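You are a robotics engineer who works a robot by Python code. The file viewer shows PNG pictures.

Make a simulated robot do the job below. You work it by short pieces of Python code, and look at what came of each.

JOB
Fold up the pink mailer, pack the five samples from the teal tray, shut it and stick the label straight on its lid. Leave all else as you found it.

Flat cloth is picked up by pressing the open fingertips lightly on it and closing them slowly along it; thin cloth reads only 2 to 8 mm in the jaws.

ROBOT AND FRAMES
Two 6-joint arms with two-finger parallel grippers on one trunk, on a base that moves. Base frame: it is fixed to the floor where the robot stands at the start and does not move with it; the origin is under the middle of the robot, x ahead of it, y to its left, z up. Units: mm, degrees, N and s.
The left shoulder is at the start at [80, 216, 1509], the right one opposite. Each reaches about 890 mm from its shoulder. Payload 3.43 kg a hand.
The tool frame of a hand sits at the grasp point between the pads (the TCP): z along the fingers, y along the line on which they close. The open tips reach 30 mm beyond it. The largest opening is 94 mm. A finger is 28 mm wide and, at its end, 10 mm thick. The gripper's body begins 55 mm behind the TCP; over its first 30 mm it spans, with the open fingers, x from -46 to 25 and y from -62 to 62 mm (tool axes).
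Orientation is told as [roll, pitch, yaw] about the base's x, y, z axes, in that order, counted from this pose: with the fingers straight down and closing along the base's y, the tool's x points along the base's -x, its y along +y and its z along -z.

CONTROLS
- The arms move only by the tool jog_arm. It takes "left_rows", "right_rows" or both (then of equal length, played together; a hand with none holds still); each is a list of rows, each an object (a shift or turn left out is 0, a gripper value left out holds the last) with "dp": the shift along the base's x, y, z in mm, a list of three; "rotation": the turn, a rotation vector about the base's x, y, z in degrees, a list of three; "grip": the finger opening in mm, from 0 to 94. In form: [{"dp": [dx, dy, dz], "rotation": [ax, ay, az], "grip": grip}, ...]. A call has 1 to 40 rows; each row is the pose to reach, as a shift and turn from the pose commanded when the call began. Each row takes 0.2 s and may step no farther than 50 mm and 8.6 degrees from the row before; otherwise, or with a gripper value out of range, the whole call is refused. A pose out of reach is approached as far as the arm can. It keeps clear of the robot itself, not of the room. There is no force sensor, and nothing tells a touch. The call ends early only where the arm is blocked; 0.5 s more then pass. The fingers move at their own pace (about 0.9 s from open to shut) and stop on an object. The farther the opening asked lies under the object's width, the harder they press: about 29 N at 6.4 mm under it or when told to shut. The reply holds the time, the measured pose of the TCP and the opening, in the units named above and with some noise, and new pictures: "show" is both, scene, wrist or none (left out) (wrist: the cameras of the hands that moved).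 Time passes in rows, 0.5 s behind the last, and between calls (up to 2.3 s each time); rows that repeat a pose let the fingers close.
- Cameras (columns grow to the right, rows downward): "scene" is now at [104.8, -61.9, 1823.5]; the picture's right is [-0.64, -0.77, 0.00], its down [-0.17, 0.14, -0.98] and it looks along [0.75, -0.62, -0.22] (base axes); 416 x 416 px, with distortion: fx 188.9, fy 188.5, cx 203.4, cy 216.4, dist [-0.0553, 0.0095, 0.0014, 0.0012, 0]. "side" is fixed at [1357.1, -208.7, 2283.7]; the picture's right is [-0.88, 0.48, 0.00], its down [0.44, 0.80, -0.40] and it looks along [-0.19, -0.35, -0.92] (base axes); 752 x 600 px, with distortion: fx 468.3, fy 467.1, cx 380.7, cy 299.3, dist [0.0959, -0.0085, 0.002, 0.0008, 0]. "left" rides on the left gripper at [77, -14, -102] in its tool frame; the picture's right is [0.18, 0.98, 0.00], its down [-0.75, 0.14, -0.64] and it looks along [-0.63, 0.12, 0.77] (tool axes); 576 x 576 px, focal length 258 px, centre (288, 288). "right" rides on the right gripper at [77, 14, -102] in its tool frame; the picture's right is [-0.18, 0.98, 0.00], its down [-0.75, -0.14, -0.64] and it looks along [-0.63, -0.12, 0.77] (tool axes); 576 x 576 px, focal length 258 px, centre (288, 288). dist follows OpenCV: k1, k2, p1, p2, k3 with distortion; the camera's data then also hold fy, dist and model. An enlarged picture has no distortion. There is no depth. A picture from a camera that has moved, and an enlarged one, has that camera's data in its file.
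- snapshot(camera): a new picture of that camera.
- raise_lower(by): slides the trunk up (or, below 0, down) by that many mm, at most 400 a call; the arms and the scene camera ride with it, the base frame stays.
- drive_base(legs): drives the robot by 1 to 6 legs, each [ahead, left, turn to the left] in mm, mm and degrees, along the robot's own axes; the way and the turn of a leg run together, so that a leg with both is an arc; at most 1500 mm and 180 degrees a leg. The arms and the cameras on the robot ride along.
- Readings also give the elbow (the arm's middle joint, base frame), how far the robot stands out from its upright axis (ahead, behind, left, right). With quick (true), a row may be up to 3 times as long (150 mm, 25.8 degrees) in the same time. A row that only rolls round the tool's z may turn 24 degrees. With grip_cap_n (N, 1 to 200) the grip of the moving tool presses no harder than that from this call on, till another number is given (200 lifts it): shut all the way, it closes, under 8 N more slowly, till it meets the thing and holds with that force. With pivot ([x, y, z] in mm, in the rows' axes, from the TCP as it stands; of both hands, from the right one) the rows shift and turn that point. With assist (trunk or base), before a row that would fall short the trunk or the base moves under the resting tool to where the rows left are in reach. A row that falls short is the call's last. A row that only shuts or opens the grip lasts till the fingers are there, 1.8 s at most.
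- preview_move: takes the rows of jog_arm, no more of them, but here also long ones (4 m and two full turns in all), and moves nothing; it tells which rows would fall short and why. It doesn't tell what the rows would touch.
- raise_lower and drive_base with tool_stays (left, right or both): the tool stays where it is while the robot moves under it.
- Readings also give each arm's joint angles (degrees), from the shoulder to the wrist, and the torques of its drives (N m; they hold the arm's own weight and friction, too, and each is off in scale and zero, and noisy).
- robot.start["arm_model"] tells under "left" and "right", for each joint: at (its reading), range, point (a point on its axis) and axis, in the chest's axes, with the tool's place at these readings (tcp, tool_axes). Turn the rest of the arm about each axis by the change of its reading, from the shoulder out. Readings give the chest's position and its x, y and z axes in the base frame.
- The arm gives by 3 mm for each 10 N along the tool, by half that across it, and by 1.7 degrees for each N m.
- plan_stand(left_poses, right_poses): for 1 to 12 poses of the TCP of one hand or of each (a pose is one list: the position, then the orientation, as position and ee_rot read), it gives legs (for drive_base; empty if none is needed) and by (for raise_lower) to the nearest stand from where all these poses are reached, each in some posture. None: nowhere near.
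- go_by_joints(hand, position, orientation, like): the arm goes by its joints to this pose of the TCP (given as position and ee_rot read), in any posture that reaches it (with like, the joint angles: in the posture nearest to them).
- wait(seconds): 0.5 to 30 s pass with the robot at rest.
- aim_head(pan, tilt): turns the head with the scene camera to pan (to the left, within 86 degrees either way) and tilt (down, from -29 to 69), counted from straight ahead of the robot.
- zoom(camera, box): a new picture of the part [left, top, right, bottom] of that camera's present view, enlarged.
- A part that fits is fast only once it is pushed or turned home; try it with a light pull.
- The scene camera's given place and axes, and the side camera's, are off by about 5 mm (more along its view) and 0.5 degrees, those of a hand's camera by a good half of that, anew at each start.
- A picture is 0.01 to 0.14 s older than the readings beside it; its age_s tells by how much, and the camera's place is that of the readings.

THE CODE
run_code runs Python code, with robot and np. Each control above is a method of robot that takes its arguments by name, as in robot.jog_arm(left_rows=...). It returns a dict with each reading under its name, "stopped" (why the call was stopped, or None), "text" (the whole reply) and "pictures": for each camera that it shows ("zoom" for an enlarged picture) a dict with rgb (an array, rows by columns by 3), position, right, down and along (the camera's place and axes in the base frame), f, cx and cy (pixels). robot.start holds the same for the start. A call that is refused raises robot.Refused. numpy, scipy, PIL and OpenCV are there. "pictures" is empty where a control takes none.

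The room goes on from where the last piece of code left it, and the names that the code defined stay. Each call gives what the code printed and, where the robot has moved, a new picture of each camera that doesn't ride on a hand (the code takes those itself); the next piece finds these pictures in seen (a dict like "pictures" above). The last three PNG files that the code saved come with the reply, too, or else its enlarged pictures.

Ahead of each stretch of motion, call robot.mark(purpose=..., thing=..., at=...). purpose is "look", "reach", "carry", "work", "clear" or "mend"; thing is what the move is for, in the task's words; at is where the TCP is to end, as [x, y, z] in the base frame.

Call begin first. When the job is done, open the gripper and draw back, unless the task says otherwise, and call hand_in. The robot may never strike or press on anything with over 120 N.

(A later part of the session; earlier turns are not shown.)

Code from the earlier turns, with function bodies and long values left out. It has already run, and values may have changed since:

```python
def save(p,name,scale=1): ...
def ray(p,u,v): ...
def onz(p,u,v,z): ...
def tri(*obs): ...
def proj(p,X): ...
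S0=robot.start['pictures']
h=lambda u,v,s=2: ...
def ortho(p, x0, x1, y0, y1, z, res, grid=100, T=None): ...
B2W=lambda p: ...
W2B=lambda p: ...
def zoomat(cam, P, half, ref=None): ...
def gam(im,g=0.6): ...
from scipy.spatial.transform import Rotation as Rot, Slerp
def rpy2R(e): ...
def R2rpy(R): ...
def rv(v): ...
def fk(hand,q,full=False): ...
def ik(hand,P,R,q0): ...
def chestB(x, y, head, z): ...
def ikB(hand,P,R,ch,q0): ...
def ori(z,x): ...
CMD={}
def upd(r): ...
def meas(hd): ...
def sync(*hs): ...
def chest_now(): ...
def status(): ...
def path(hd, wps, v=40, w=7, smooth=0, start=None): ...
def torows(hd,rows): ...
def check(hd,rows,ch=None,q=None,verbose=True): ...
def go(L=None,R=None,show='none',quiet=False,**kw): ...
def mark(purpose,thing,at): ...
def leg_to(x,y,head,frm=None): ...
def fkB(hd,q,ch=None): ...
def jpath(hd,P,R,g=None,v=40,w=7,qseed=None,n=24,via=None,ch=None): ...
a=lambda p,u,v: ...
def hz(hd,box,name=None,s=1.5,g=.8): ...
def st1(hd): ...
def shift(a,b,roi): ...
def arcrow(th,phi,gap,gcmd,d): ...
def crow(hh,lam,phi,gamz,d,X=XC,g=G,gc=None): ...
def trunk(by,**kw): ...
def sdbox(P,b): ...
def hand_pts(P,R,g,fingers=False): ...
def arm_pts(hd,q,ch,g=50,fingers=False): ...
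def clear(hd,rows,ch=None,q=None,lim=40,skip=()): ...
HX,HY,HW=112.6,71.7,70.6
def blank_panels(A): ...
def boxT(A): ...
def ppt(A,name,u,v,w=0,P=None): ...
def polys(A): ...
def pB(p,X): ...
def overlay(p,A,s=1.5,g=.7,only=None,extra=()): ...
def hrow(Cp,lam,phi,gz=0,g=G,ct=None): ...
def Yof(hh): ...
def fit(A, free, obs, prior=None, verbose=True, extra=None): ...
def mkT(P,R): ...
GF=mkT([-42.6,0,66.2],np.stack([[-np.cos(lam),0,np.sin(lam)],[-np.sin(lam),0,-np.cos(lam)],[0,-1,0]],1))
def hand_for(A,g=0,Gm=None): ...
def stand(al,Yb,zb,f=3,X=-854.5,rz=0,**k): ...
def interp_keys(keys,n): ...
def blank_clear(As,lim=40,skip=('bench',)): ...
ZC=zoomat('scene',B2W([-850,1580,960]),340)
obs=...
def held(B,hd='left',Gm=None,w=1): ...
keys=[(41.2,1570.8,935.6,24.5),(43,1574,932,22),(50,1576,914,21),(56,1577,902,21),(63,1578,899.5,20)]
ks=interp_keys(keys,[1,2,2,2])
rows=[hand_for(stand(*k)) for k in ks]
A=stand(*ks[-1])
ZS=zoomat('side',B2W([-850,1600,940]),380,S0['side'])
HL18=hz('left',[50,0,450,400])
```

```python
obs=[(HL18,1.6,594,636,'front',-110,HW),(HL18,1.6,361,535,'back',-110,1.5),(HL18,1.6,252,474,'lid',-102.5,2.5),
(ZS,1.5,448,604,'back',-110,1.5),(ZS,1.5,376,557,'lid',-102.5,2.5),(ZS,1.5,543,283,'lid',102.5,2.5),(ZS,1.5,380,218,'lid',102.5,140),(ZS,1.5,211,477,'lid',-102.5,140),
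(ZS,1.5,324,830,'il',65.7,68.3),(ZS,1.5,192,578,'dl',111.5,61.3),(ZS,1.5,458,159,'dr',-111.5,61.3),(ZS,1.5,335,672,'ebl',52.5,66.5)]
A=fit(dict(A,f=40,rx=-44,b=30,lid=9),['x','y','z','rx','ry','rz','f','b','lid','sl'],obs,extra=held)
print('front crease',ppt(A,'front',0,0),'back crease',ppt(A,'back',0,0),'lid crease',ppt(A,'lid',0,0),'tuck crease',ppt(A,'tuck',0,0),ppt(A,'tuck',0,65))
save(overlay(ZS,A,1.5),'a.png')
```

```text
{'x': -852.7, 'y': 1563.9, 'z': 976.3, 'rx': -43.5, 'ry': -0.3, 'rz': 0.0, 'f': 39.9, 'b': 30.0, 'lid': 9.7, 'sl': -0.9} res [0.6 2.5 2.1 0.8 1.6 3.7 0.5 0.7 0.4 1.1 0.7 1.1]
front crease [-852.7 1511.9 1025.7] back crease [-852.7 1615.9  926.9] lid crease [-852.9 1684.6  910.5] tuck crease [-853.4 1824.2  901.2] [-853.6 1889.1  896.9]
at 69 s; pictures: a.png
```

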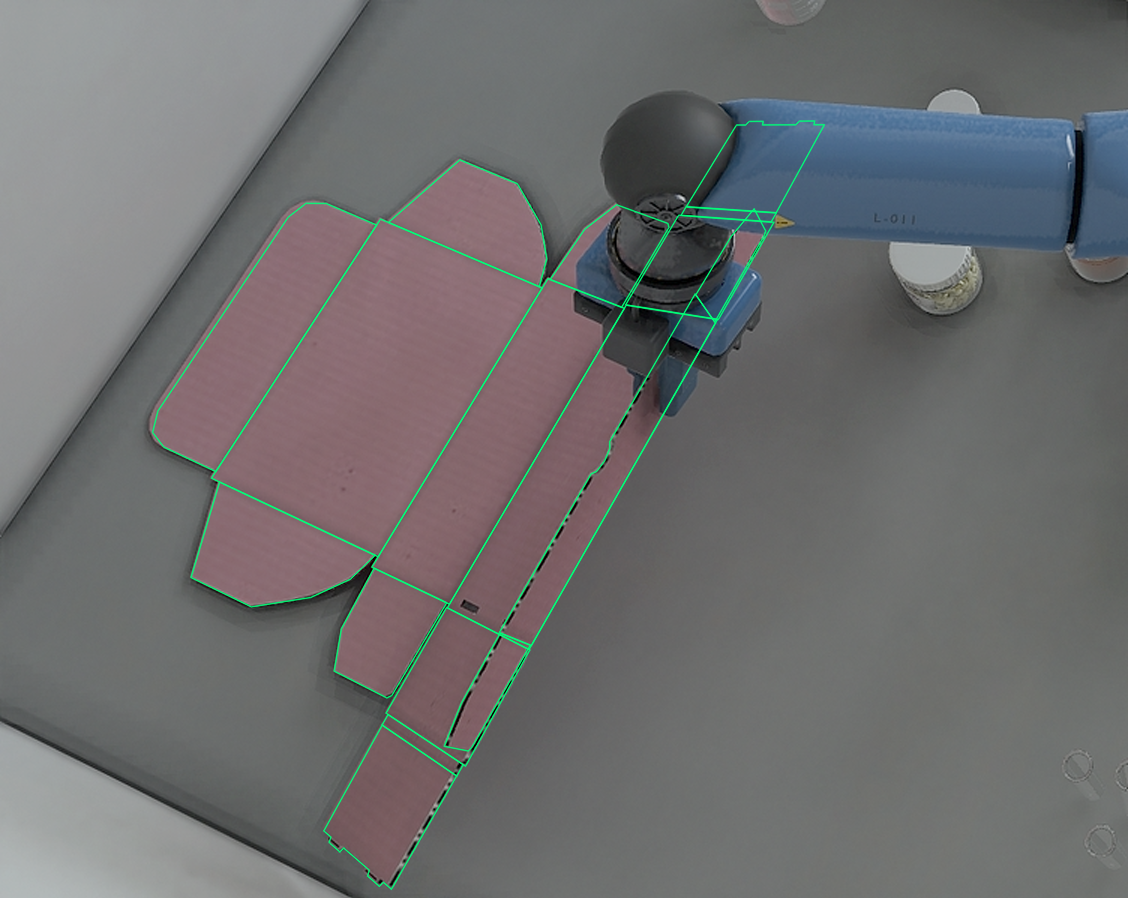

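```python
keys=[(43.5,1616,927,40),(46,1650,910,29),(50,1663,901,19),(56,1663,900,9),(62,1663,900,2)]
print(hand_for(stand(*keys[0]))[0],CMD['left'][0])
ks=interp_keys(keys,[2,2,2,2]); rows=[hand_for(stand(*k)) for k in ks]
clear('left',rows); blank_clear([stand(*k) for k in ks]); print(robot.preview_move(left_rows=torows('left',rows))['text'])
mark('work','back wall of the pink mailer',rows[-1][0])
go(L=rows,quiet=True); st1('left')
A=stand(*ks[-1])
ZS=zoomat('side',B2W([-850,1650,940]),380,S0['side'])
save(overlay(ZS,A,1.5),'a.png'); HL18=hz('left',[50,0,450,400]); save(overlay(HL18,A,1.6),'c.png')
```

```text
[-790.2 1506.8 1070.8] [-790.2 1507.4 1072.4]
left n 8 ikerr 0.0 jump 6 min [ 61.  58.   0.  36. -16. -82.  67.] max [ 62.  61.   0.  41. -11. -65.  72.] end [ 61.  61.   0.  36. -11. -65.  72.]
  clearances {}
  blank clearances {'backwall': (-4, 'tuck', 3), 'leftwall': (25, 'il', 0)}
every row is in reach
l cmd [-790.2 1575.8 1067.4] P [-789.6 1573.1 1069.9] err [ 0.6 -2.7  2.5] rerr [-0.1 -0.   0.2] gap 7.1 tq [-1.76, 15.39, -0.12, 6.92, 0.42, 1.26, 0.27]
at 71 s; pictures: scene, side, a.png, c.png
```

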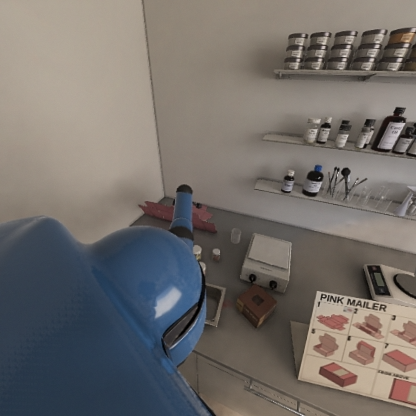

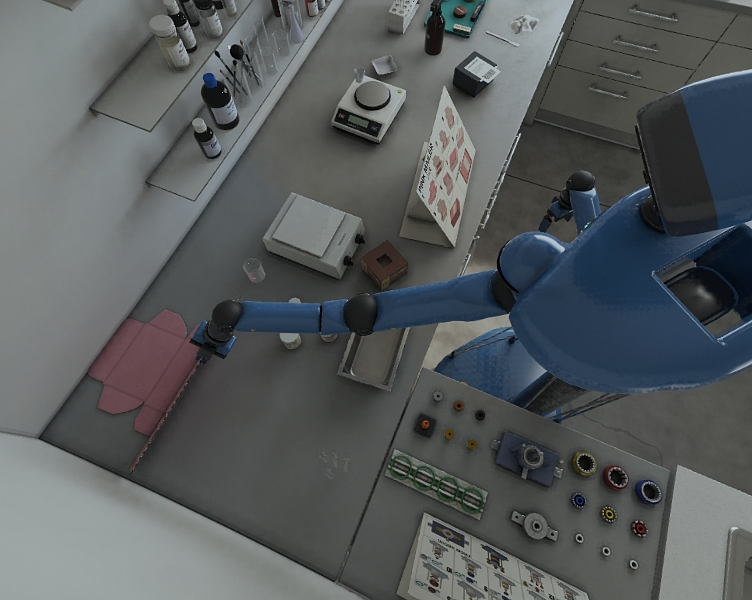

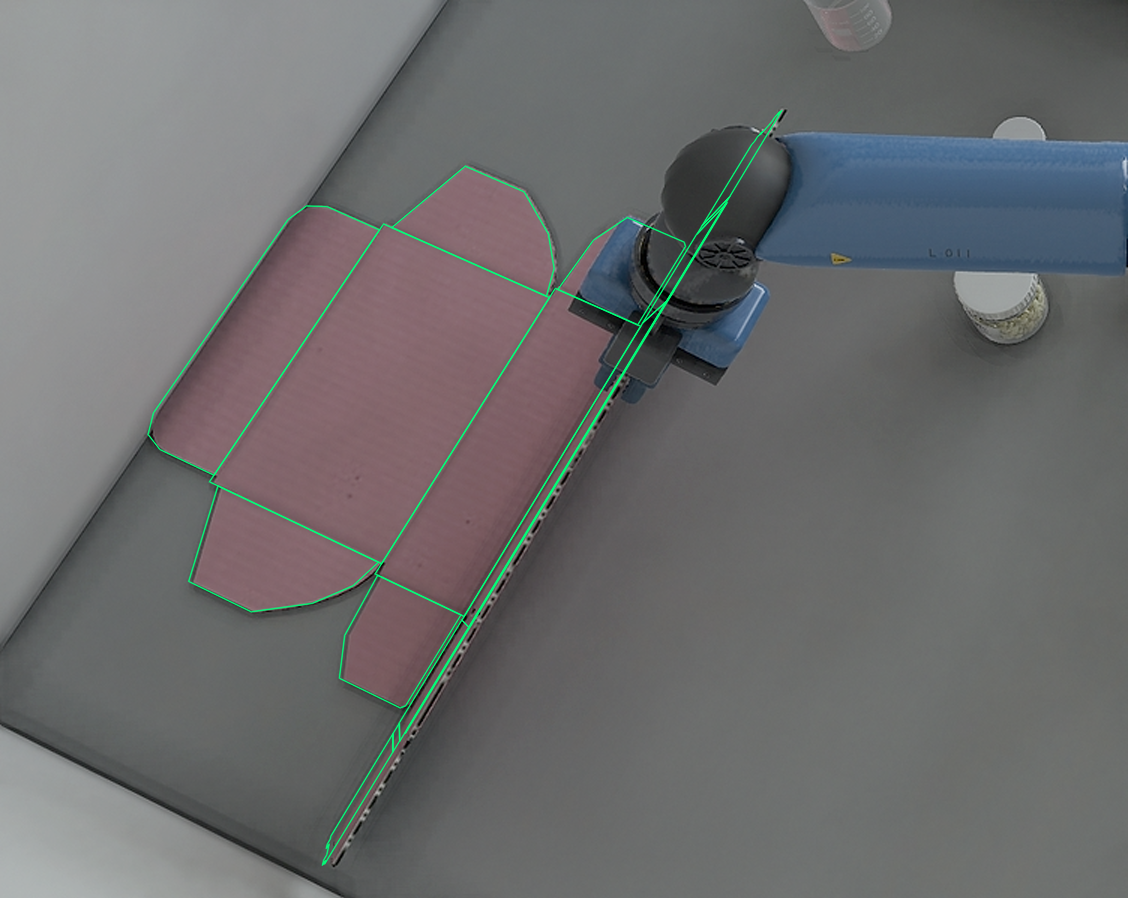

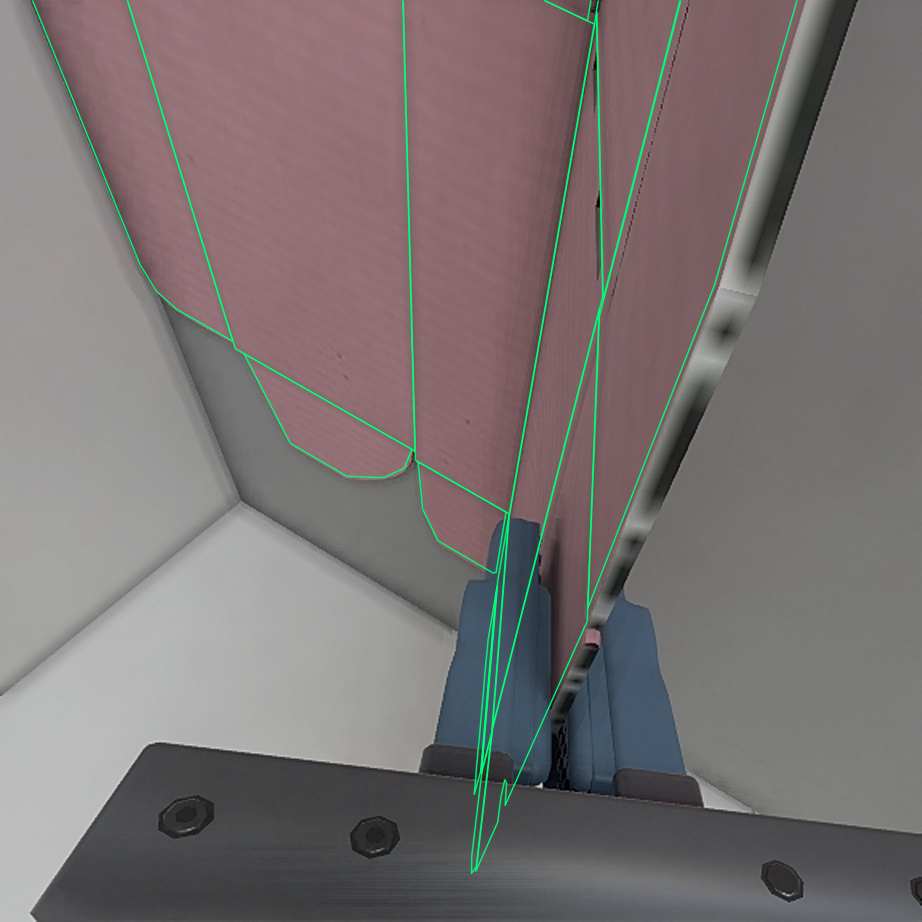

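```python
P0,Rk=CMD['left']
mark('carry','pink mailer',P0+[25,-70,200])
rows=path('left',[(P0+[5,-20,25],Rk,0,20),(P0+[25,-70,70],Rk,0,35)],smooth=.5); clear('left',rows)
go(L=rows,quiet=True); trunk(1508-chest_now()[0][2]); status()
ZS=zoomat('side',B2W([-830,1560,1100]),380,S0['side']); save(gam(ZS),'a.png',1.5)
ZC=zoomat('scene',B2W([-830,1560,1130]),340); save(gam(ZC),'b.png',2.3)
HL18=hz('left',[50,0,450,400],'c.png',1.6)
```

```text
left n 4 ikerr 0.0 jump 11 min [ 62.  49.   0.  44. -10. -91.  67.] max [ 62.  59.   0.  74. -10. -70.  71.] end [ 62.  49.   0.  74. -10. -91.  67.]
  clearances {}
t 75.2 chest [-315.5  702.6 1507.1] head -36.96
left P [-763.  1503.4 1267.7] err [ 2.2 -2.4 -1.9] rerr [-0.1 -0.1  0.1] z [-0.37, 0.4, -0.83] x [0.93, 0.17, -0.34] gap 7.2 q [62.0, 48.0, 0.0, 75.0, -10.0, -91.0, 67.0] tq [0.31, 16.65, -0.67, 7.58, -0.19, 0.72, 0.08]
right P [ 135.   796.8 1009.8] err [ 0.7 -2.7 -1.6] rerr [ 0.1 -0.1  0. ] z [0.0, 0.0, -1.0] x [-0.6, -0.8, -0.0] gap 94.1 q [18.0, -11.0, 0.0, 120.0, 0.0, -109.0, -18.0] tq [0.52, 6.49, 0.57, 9.93, 0.09, -0.04, 0.01]
at 75 s; pictures: scene, side, a.png, b.png, c.png
```

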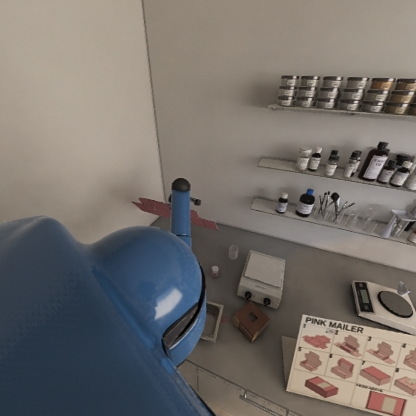

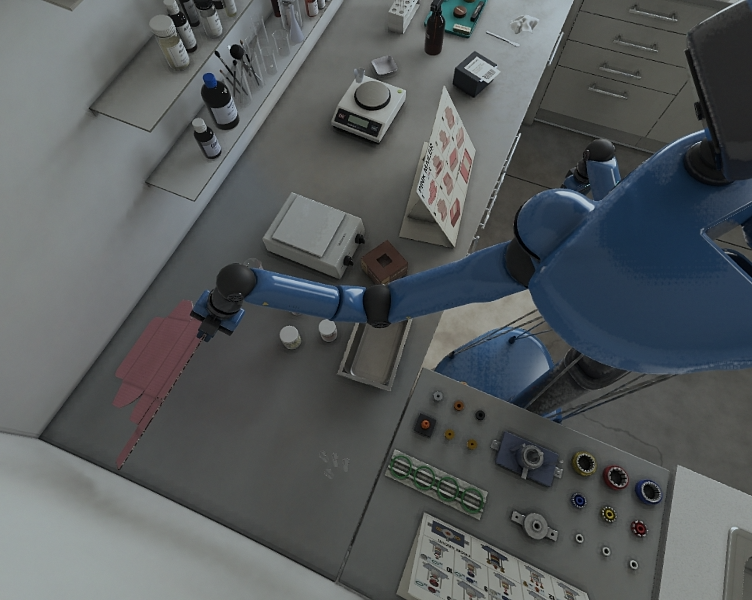

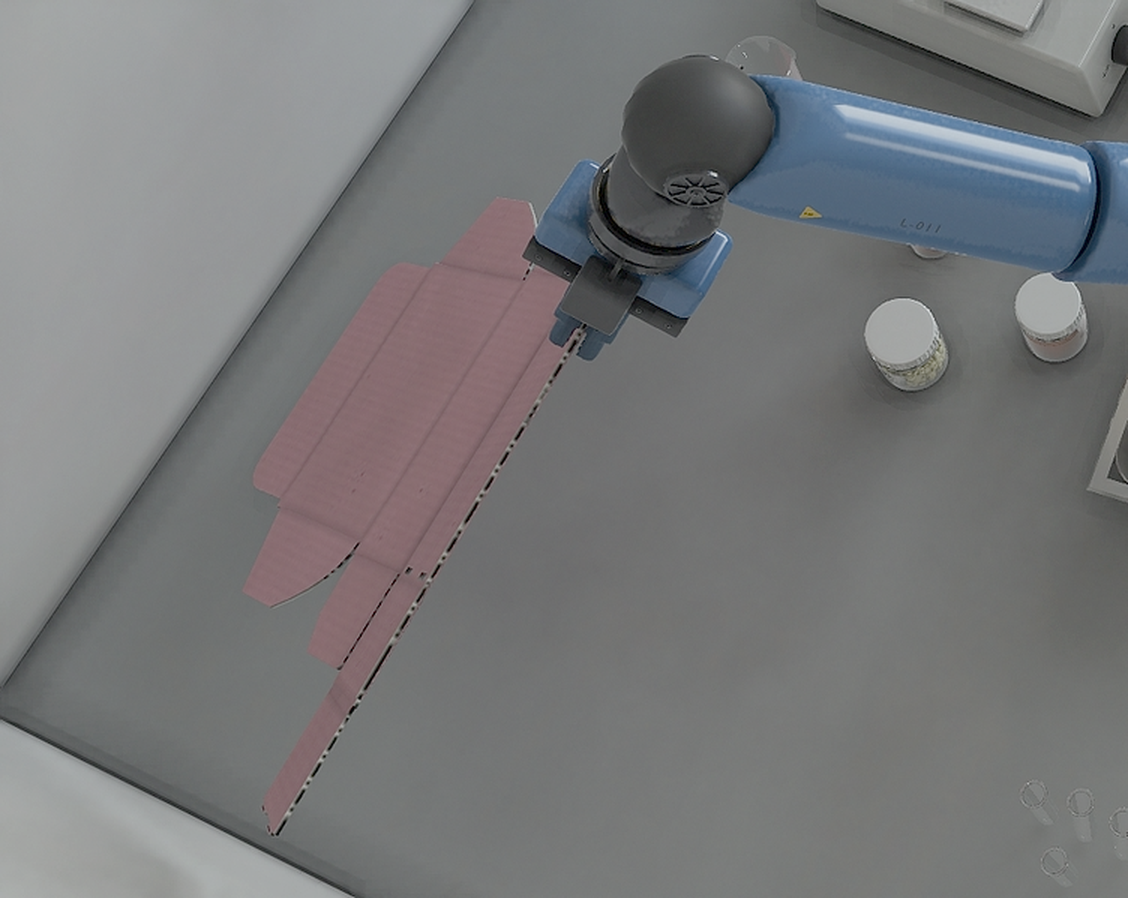

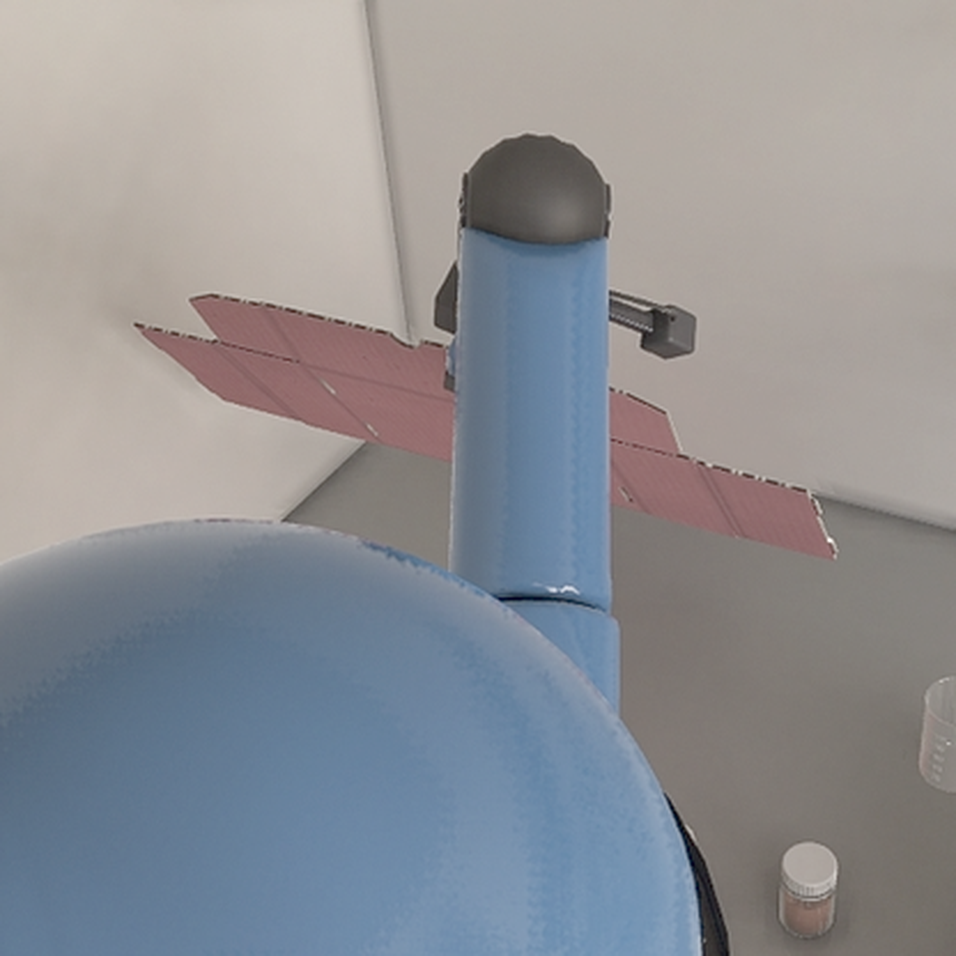

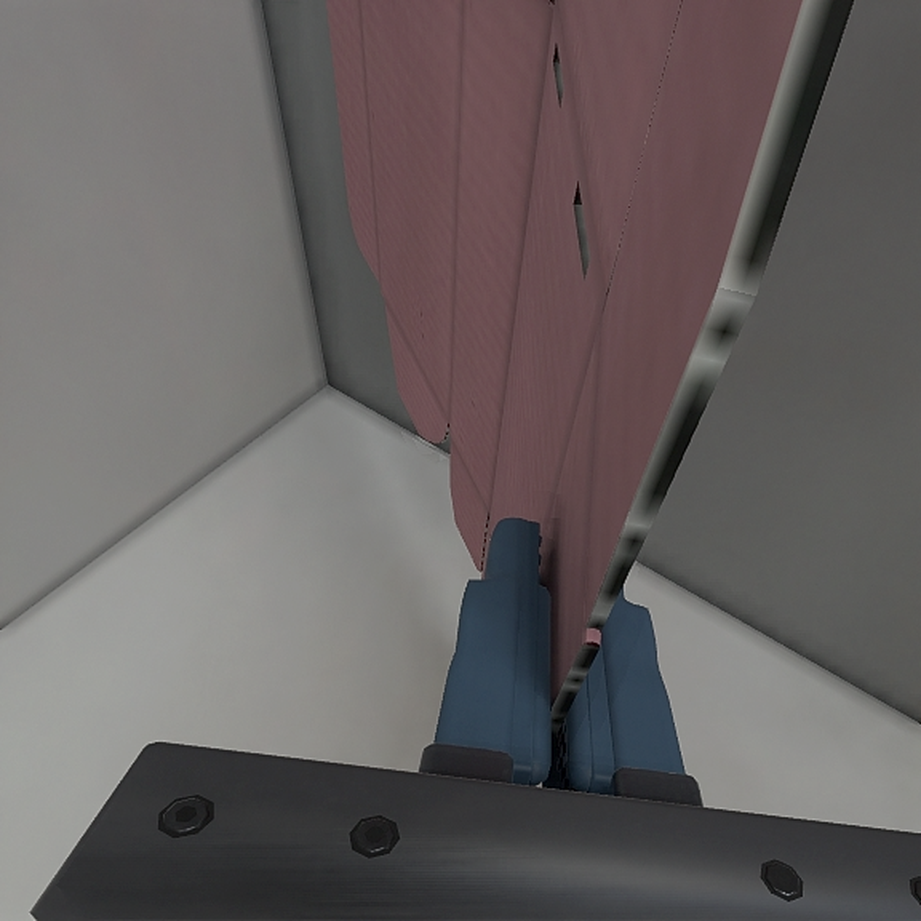

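```python
obs=[(HL18,1.6,594,636,'front',-110,HW),(HL18,1.6,488,515,'back',-110,1.5),(HL18,1.6,448,426,'lid',-102.5,2.5),(HL18,1.6,380,280,'lid',-102.5,140),(HL18,1.6,552,2,'back',110,1.5),
(ZS,1.5,398,575,'back',-110,1.5),(ZS,1.5,359,543,'lid',-102.5,2.5),(ZS,1.5,525,279,'lid',102.5,2.5),(ZS,1.5,438,263,'lid',102.5,140),(ZS,1.5,277,506,'lid',-102.5,140),
(ZS,1.5,262,805,'il',65.7,68.3),(ZS,1.5,243,590,'dl',111.5,61.3),(ZS,1.5,496,198,'dr',-111.5,61.3),(ZS,1.5,308,653,'ebl',52.5,66.5),(ZS,1.5,394,265,'tuck',78,65)]
A=fit(dict(A,z=A['z']+200,y=A['y']-60,f=5,rx=-60,b=20,lid=0),['x','y','z','rx','ry','rz','f','b','lid','sl','t'],obs,extra=held)
print('front crease',ppt(A,'front',0,0),'back crease',ppt(A,'back',0,0),'lid crease',ppt(A,'lid',0,0),'tuck crease',ppt(A,'tuck',0,0),ppt(A,'tuck',0,65))
save(overlay(ZS,A,1.5),'a.png')
```

```text
{'x': -827.7, 'y': 1563.2, 'z': 1167.0, 'rx': -56.1, 'ry': -0.4, 'rz': -0.2, 'f': 8.4, 'b': 20.0, 'lid': 0.7, 'sl': -1.1, 't': 4.4} res [ 1.1  1.2  2.3  8.4  1.2  1.9  1.4  0.6  0.7  1.4  3.4  0.6  2.3  2.
 15.6]
front crease [-827.8 1523.2 1226.5] back crease [-827.6 1603.2 1107.5] lid crease [-827.5 1660.2 1065.9] tuck crease [-827.5 1774.4  984.8] [-827.5 1830.1  951.3]
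at 75 s; pictures: a.png
```

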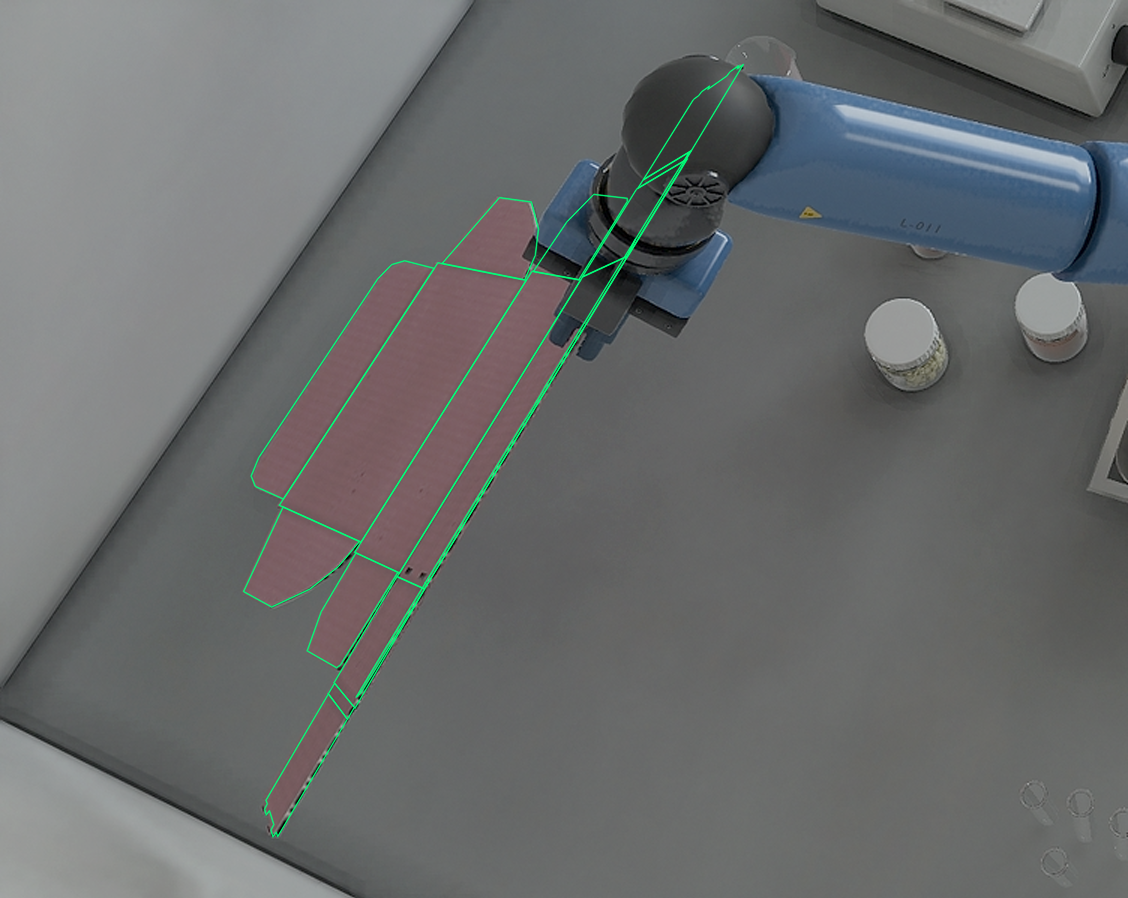

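```python
def A_from_hand(P,R,Gm=None,**k):
    T=mkT(P,R)@(GF if Gm is None else Gm)@np.linalg.inv(blank_panels(k)['front'][0])
    e=Rot.from_matrix(T[:3,:3]).as_euler('yxz',degrees=True)
    return dict(k,x=T[0,3],y=T[1,3],z=T[2,3],ry=e[0],rx=e[1],rz=e[2])
def A_front(Pf,al,rz=0,**k):
    Rr=rv([0,0,rz])@rv([-al,0,0]); c=np.array(Pf,float)+Rr@[0,HY,0]
    return dict(dict(x=c[0],y=c[1],z=c[2],rx=-al,rz=rz),**k)
c,Rc=chest_now()
Pf=c+Rc@np.array([560,190,0]); Pf[2]=1340
Ac=A_front(Pf,18,-37,f=0,b=18)
Pc,Rcar,_=hand_for(Ac)
mid=hand_for(A_front([-700,1380,1290],28,-8,f=2))
mid2=hand_for(A_front([-430,1330,1340],18,-22,f=0))
rowsL=path('left',[mid,mid2,(Pc,Rcar,0)],v=42,w=6,smooth=1.5)
clear('left',rowsL); blank_clear([A_from_hand(p,r_,f=-3,b=16) for p,r_,g in rowsL],lim=90); blank_clear([A_from_hand(p,r_,f=9,b=21) for p,r_,g in rowsL],lim=90)
print(Pc,robot.preview_move(left_rows=torows('left',rowsL))['text'])
```

```text
left n 20 ikerr 58.6 jump 14 min [-33.  -3.   0.  89. -53. -94.  67.] max [ 65.  42.   0. 147.   9. -73. 108.] end [-33.  12.   0. 137. -53. -88. 108.]
  clearances {}
  blank clearances {'leftwall': (72, 'il', 0), 'shelves': (19, 'tuck', 9)}
  blank clearances {'leftwall': (72, 'il', 0), 'shelves': (7, 'tuck', 9)}
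[-105.3 1191.1 1354. ] left hand would fall short: row 9, 10, 11, 12, 13, 14, 15, 16, 17, 18, 19, 20 (row 9: joint 3 at its end (1 is at the shoulder); short by 40.0 mm and 3.0 degrees; another posture of the arm reaches the last pose; with assist the robot looks for a place from which the rows are in reach)
at 75 s; pictures: scene, side
```

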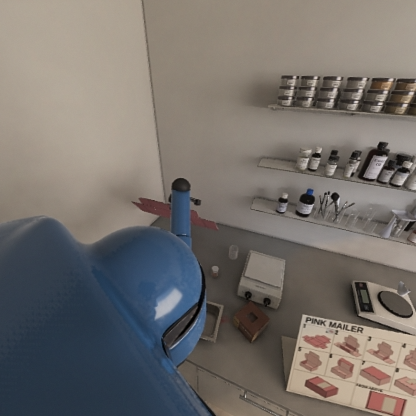

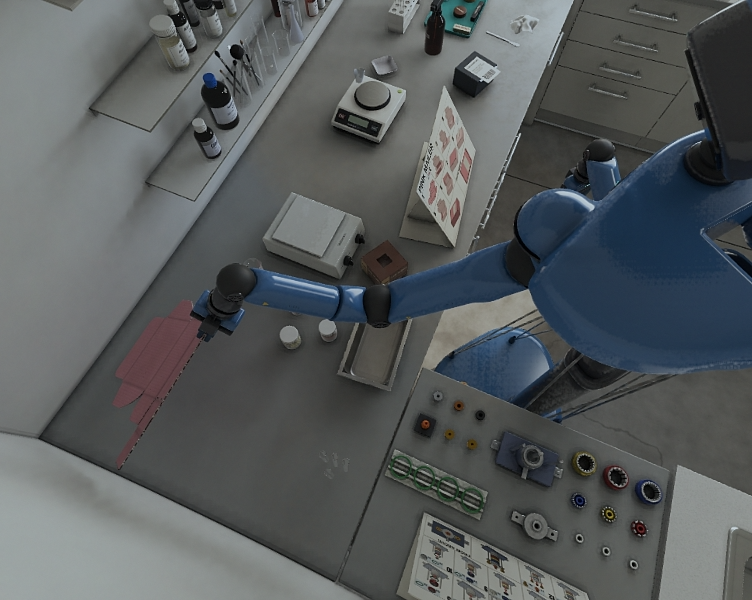

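```python
tgt=hand_for(A_front([-760,1400,1330],24,0,f=2))
rowsL=path('left',[tgt],v=30,w=6); clear('left',rowsL)
blank_clear([A_from_hand(p,r_,f=-3,b=16) for p,r_,g in rowsL],lim=90); blank_clear([A_from_hand(p,r_,f=9,b=21) for p,r_,g in rowsL],lim=90)
print(robot.preview_move(left_rows=torows('left',rowsL))['text'])
leg=leg_to(760,520,0); print(leg)
def drive_poses(leg,n=12):
    c,Rc=chest_now(); out=[]
    for s in np.linspace(0,1,n+1):
        t=np.radians(leg[2])*s; V=np.eye(2) if abs(t)<1e-5 else np.array([[np.sin(t),-(1-np.cos(t))],[1-np.cos(t),np.sin(t)]])/t
        d=Rc[:2,:2]@V@(np.array(leg[:2])*s); out.append((c+[d[0],d[1],0],Rc@rv([0,0,np.degrees(t)])))
    return out
c,Rc=chest_now()
As=[A_from_hand(c2+R2@Rc.T@(tgt[0]-c),R2@Rc.T@tgt[1],f=-4,b=15) for c2,R2 in drive_poses(leg)]
blank_clear(As,lim=120); print([ppt(a_,'tuck',0,65).round().tolist() for a_ in As])
```

```text
left n 7 ikerr 0.0 jump 11 min [ 63.  19.   0.  86.  -7. -93.  68.] max [ 68.  44.   0. 131.   7. -84.  76.] end [ 68.  19.   0. 131.   7. -84.  76.]
  clearances {}
  blank clearances {'leftwall': (60, 'il', 0)}
  blank clearances {'leftwall': (60, 'il', 0), 'backwall': (87, 'tuck', 2)}
every row is in reach
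[170.58897798106577, -1096.8263734059801, 36.955122342310645]
  blank clearances {'leftwall': (120, 'il', 0), 'card': (1, 'tuck', 12)}
[[-760.0, 1790.0, 1187.0], [-735.0, 1724.0, 1187.0], [-707.0, 1658.0, 1187.0], [-675.0, 1594.0, 1187.0], [-639.0, 1532.0, 1187.0], [-601.0, 1472.0, 1187.0], [-559.0, 1415.0, 1187.0], [-514.0, 1359.0, 1187.0], [-466.0, 1306.0, 1187.0], [-416.0, 1256.0, 1187.0], [-363.0, 1208.0, 1187.0], [-307.0, 1164.0, 1187.0], [-249.0, 1122.0, 1187.0]]
at 75 s; pictures: scene, side
```

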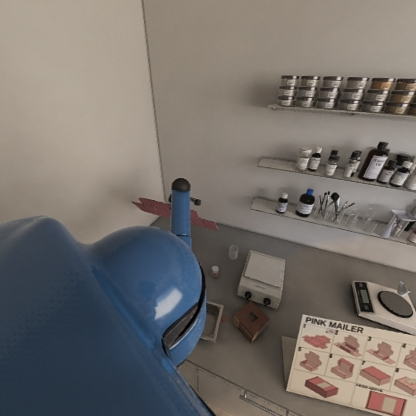

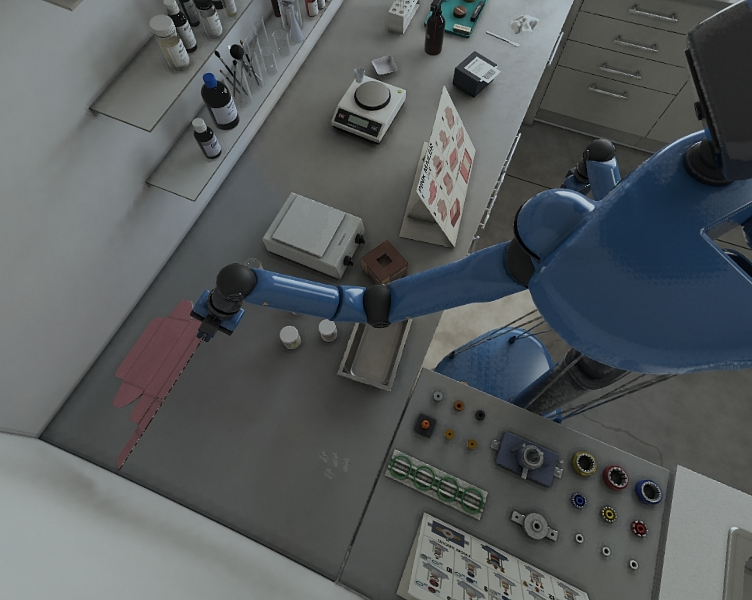

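```python
tgt=hand_for(A_front([-760,1400,1375],17,0,f=2))
rowsL=path('left',[tgt],v=30,w=6); clear('left',rowsL); print(robot.preview_move(left_rows=torows('left',rowsL))['text'])
mark('carry','pink mailer',tgt[0])
go(L=rowsL,quiet=True); st1('left')
A=A_from_hand(*meas('left'),f=0,b=15)
ZS=zoomat('side',B2W([-760,1560,1320]),360,S0['side']); save(overlay(ZS,A,1.5),'a.png')
HL18=hz('left',[50,0,450,400]); save(overlay(HL18,A,1.6),'c.png')
```

```text
left n 8 ikerr 0.0 jump 10 min [ 63.  21.   0.  86.  -7. -93.  68.] max [ 69.  44.   0. 134.   9. -82.  79.] end [ 69.  21.   0. 134.   9. -82.  79.]
  clearances {}
every row is in reach
l cmd [-695.7 1357.1 1389.8] P [-694.2 1355.  1388.6] err [ 1.5 -2.  -1.2] rerr [-0.1  0.1 -0.2] gap 7.2 tq [0.0, 10.18, -0.69, 5.21, 0.02, 1.47, 0.1]
at 77 s; pictures: scene, side, a.png, c.png
```

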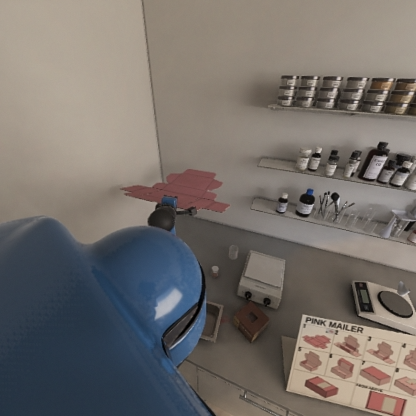

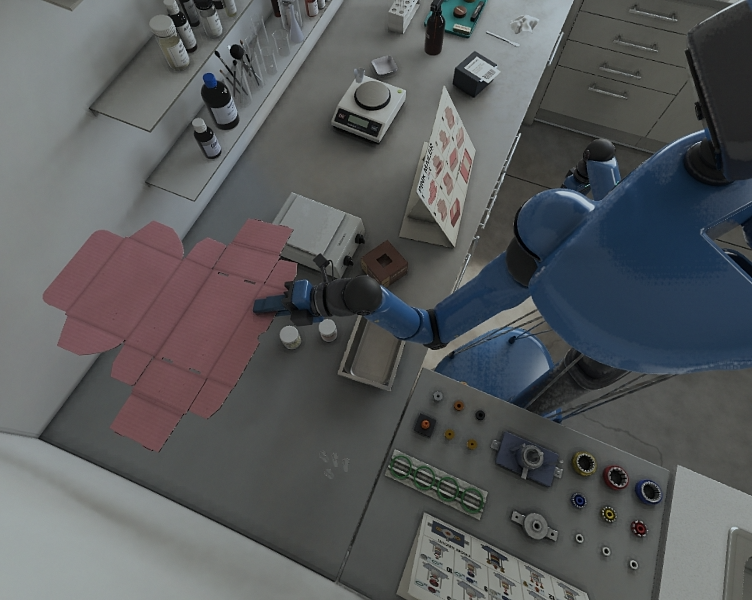

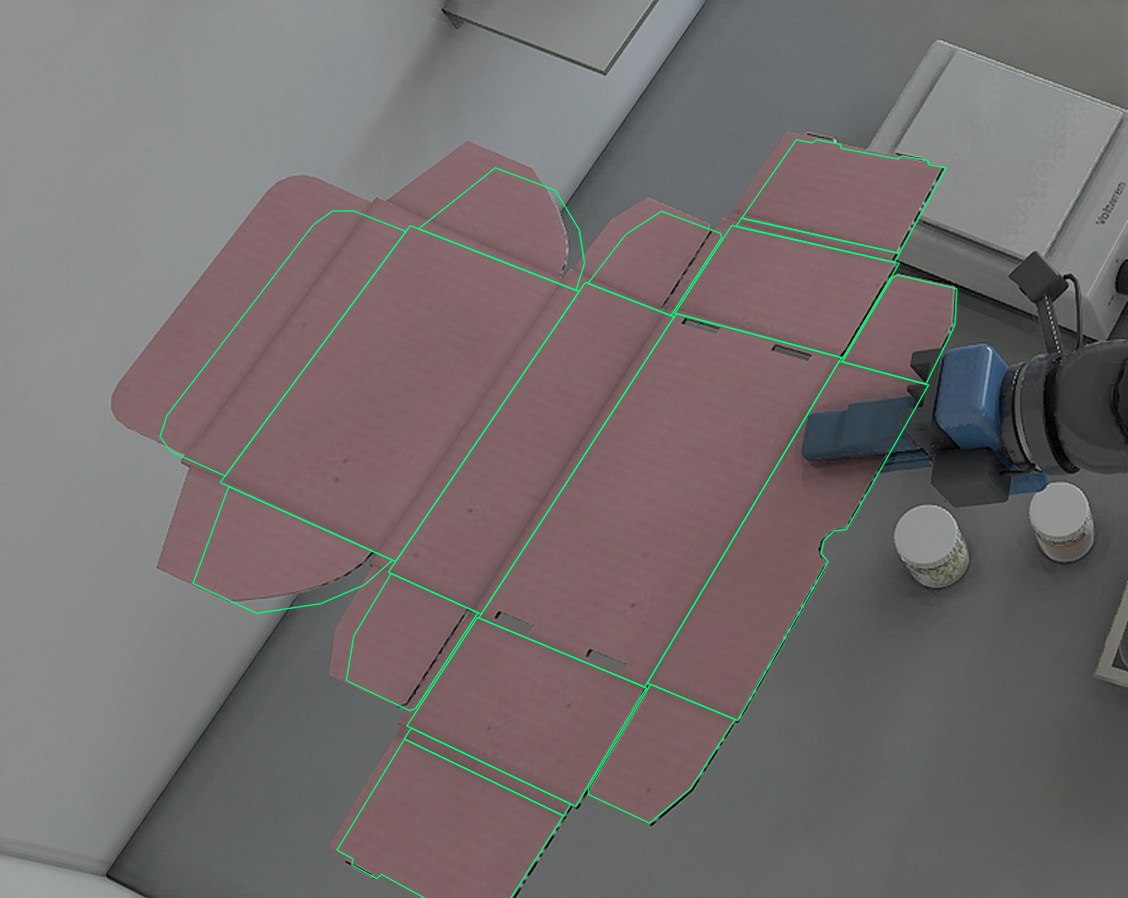

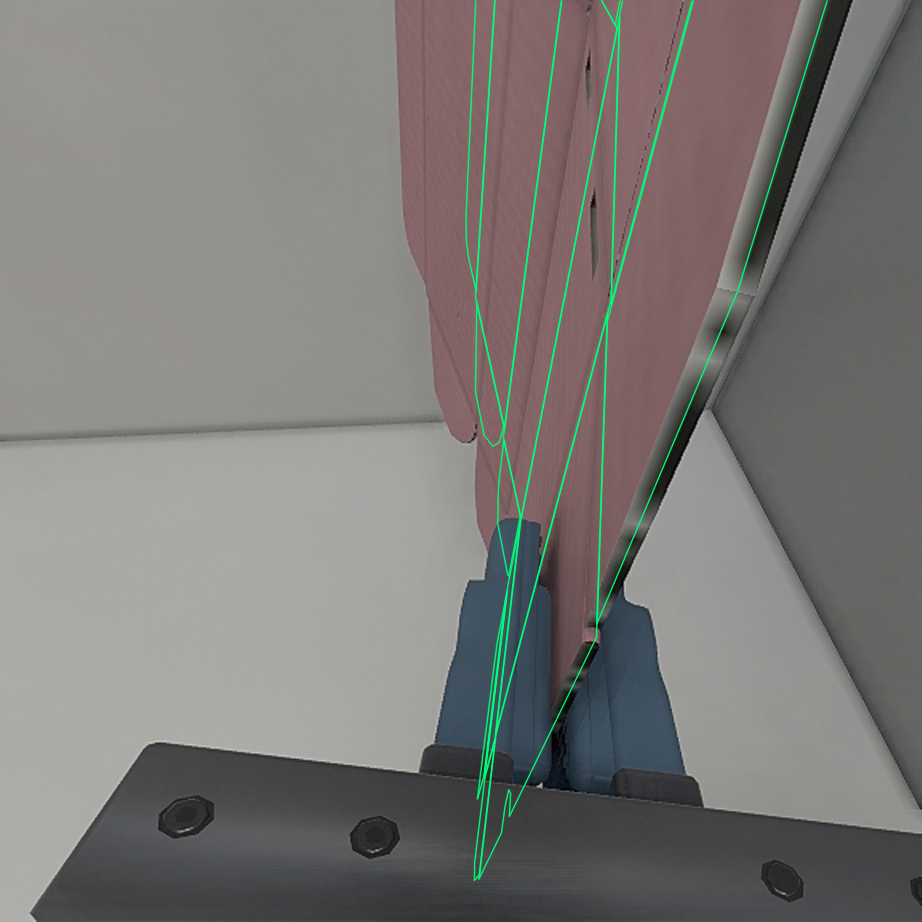

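```python
obs=[(HL18,1.6,592,636,'front',-110,HW),(HL18,1.6,476,428,'lid',-102.5,2.5),(HL18,1.6,590,6,'back',110,1.5),
(ZS,1.5,468,610,'back',-110,1.5),(ZS,1.5,664,306,'back',110,1.5),(ZS,1.5,374,552,'lid',-102.5,2.5),(ZS,1.5,563,275,'lid',102.5,2.5),(ZS,1.5,375,198,'lid',102.5,140),(ZS,1.5,180,462,'lid',-102.5,140),
(ZS,1.5,331,848,'il',65.7,68.3),(ZS,1.5,157,566,'dl',111.5,61.3),(ZS,1.5,468,141,'dr',-111.5,61.3),(ZS,1.5,330,674,'ebl',52.5,66.5),(ZS,1.5,788,132,'ir',-65.7,68.3)]
A=fit(dict(A,f=4,b=19),['x','y','z','rx','ry','rz','f','b','lid'],obs,extra=held)
c,Rc=chest_now(); Pm,Rm=meas('left')
blank_clear([A_from_hand(c2+R2@Rc.T@(Pm-c),R2@Rc.T@Rm,f=0,b=17) for c2,R2 in drive_poses(leg)],lim=120)
mark('carry','pink mailer',[40,800,1390])
r=upd(robot.aim_head(pan=5,tilt=52))
r=upd(robot.drive_base(legs=[leg_to(760,520,0)])); print(r['stopped']); r2=upd(robot.wait(seconds=0.5)); sync(); status()
S6=robot.snapshot(camera='scene')['pictures']['scene']; save(S6,'a.png',2.5)
```

```text
{'x': -758.3, 'y': 1466.9, 'z': 1354.2, 'rx': -15.9, 'ry': -0.1, 'rz': 0.1, 'f': 3.1, 'b': 20.2, 'lid': -0.3} res [0.6 1.2 3.1 1.5 2.  0.9 1.8 1.8 0.4 0.9 1.  0.5 0.4 0.4]
  blank clearances {}
None
t 85.4 chest [ 747.3  524.4 1508.3] head 0.04
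left P [  55.   817.2 1388.4] err [0. 0. 0.] rerr [0. 0. 0.] z [-0.82, 0.48, -0.3] x [0.53, 0.84, -0.12] gap 7.2 q [69.0, 20.0, 0.0, 134.0, 9.0, -83.0, 78.0] tq [0.3, 10.24, 0.29, 5.43, 0.06, 1.51, 0.08]
right P [1049.7  871.  1010.5] err [0. 0. 0.] rerr [0. 0. 0.] z [-0.0, 0.0, -1.0] x [0.0, -1.0, -0.0] gap 94.1 q [18.0, -11.0, 0.0, 120.0, 0.0, -109.0, -18.0] tq [0.62, 6.15, 0.49, 9.65, 0.07, 0.05, 0.05]
at 85 s; pictures: scene, side, a.png
```

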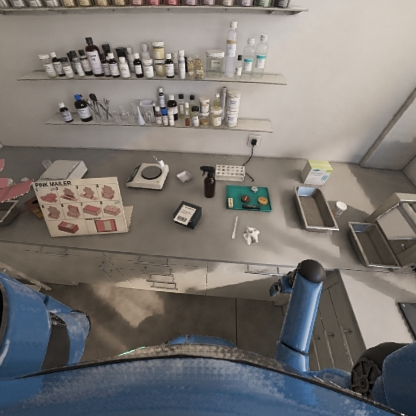

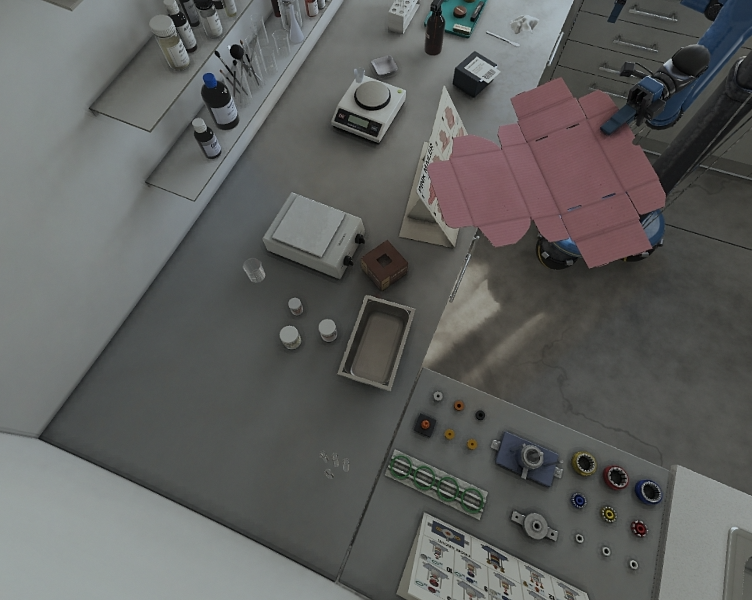

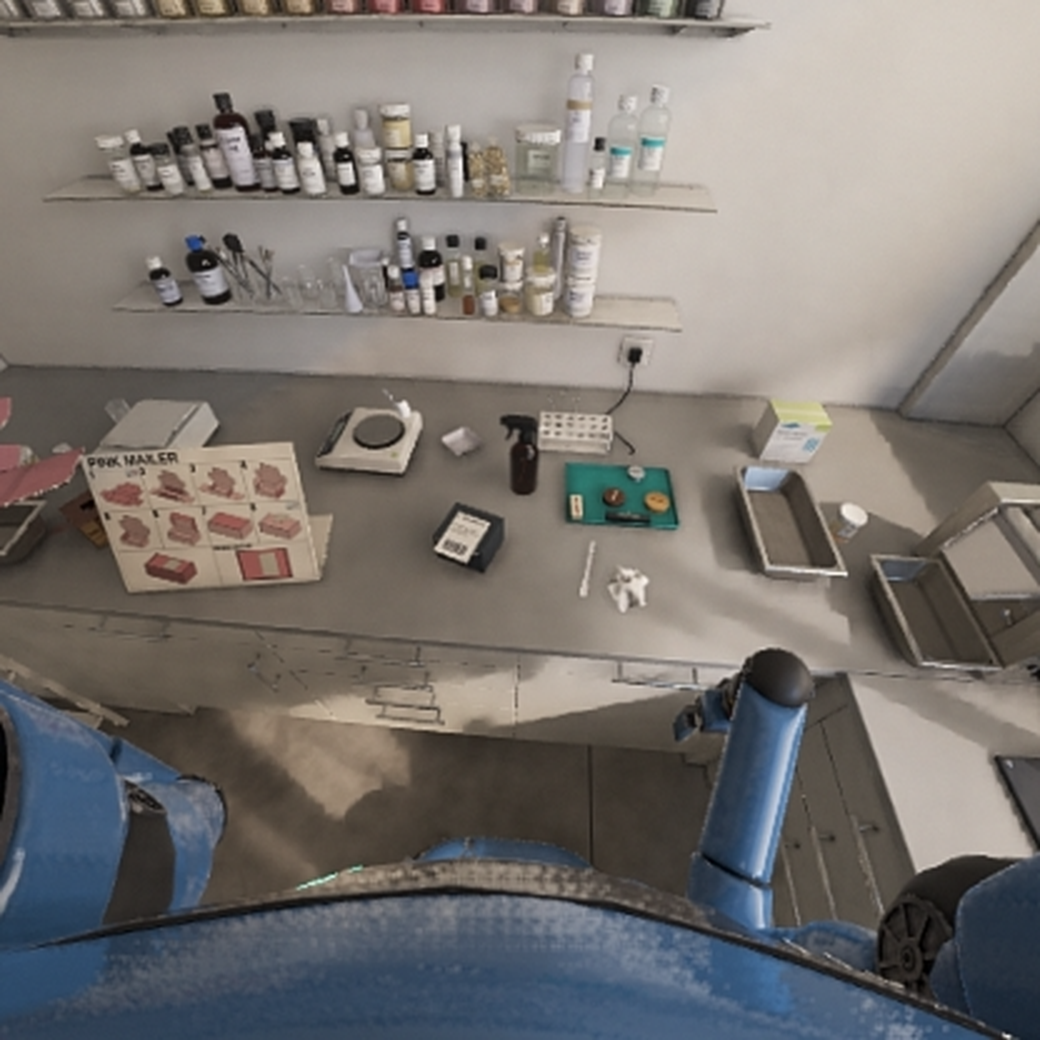

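```python
ZD3=zoomat('scene',B2W([610,1260,940]),190,S6); save(gam(ZD3,.85),'a.png',2)
ZT3=zoomat('scene',B2W([930,1350,910]),260,S6); save(gam(ZT3,.85),'b.png',2.4)
ZT2=robot.zoom(camera='side',box=[430,0,556,100])['pictures']['zoom']; save(gam(ZT2,.8),'c.png',1.5)
```

```text
at 85 s; pictures: a.png, b.png, c.png
```

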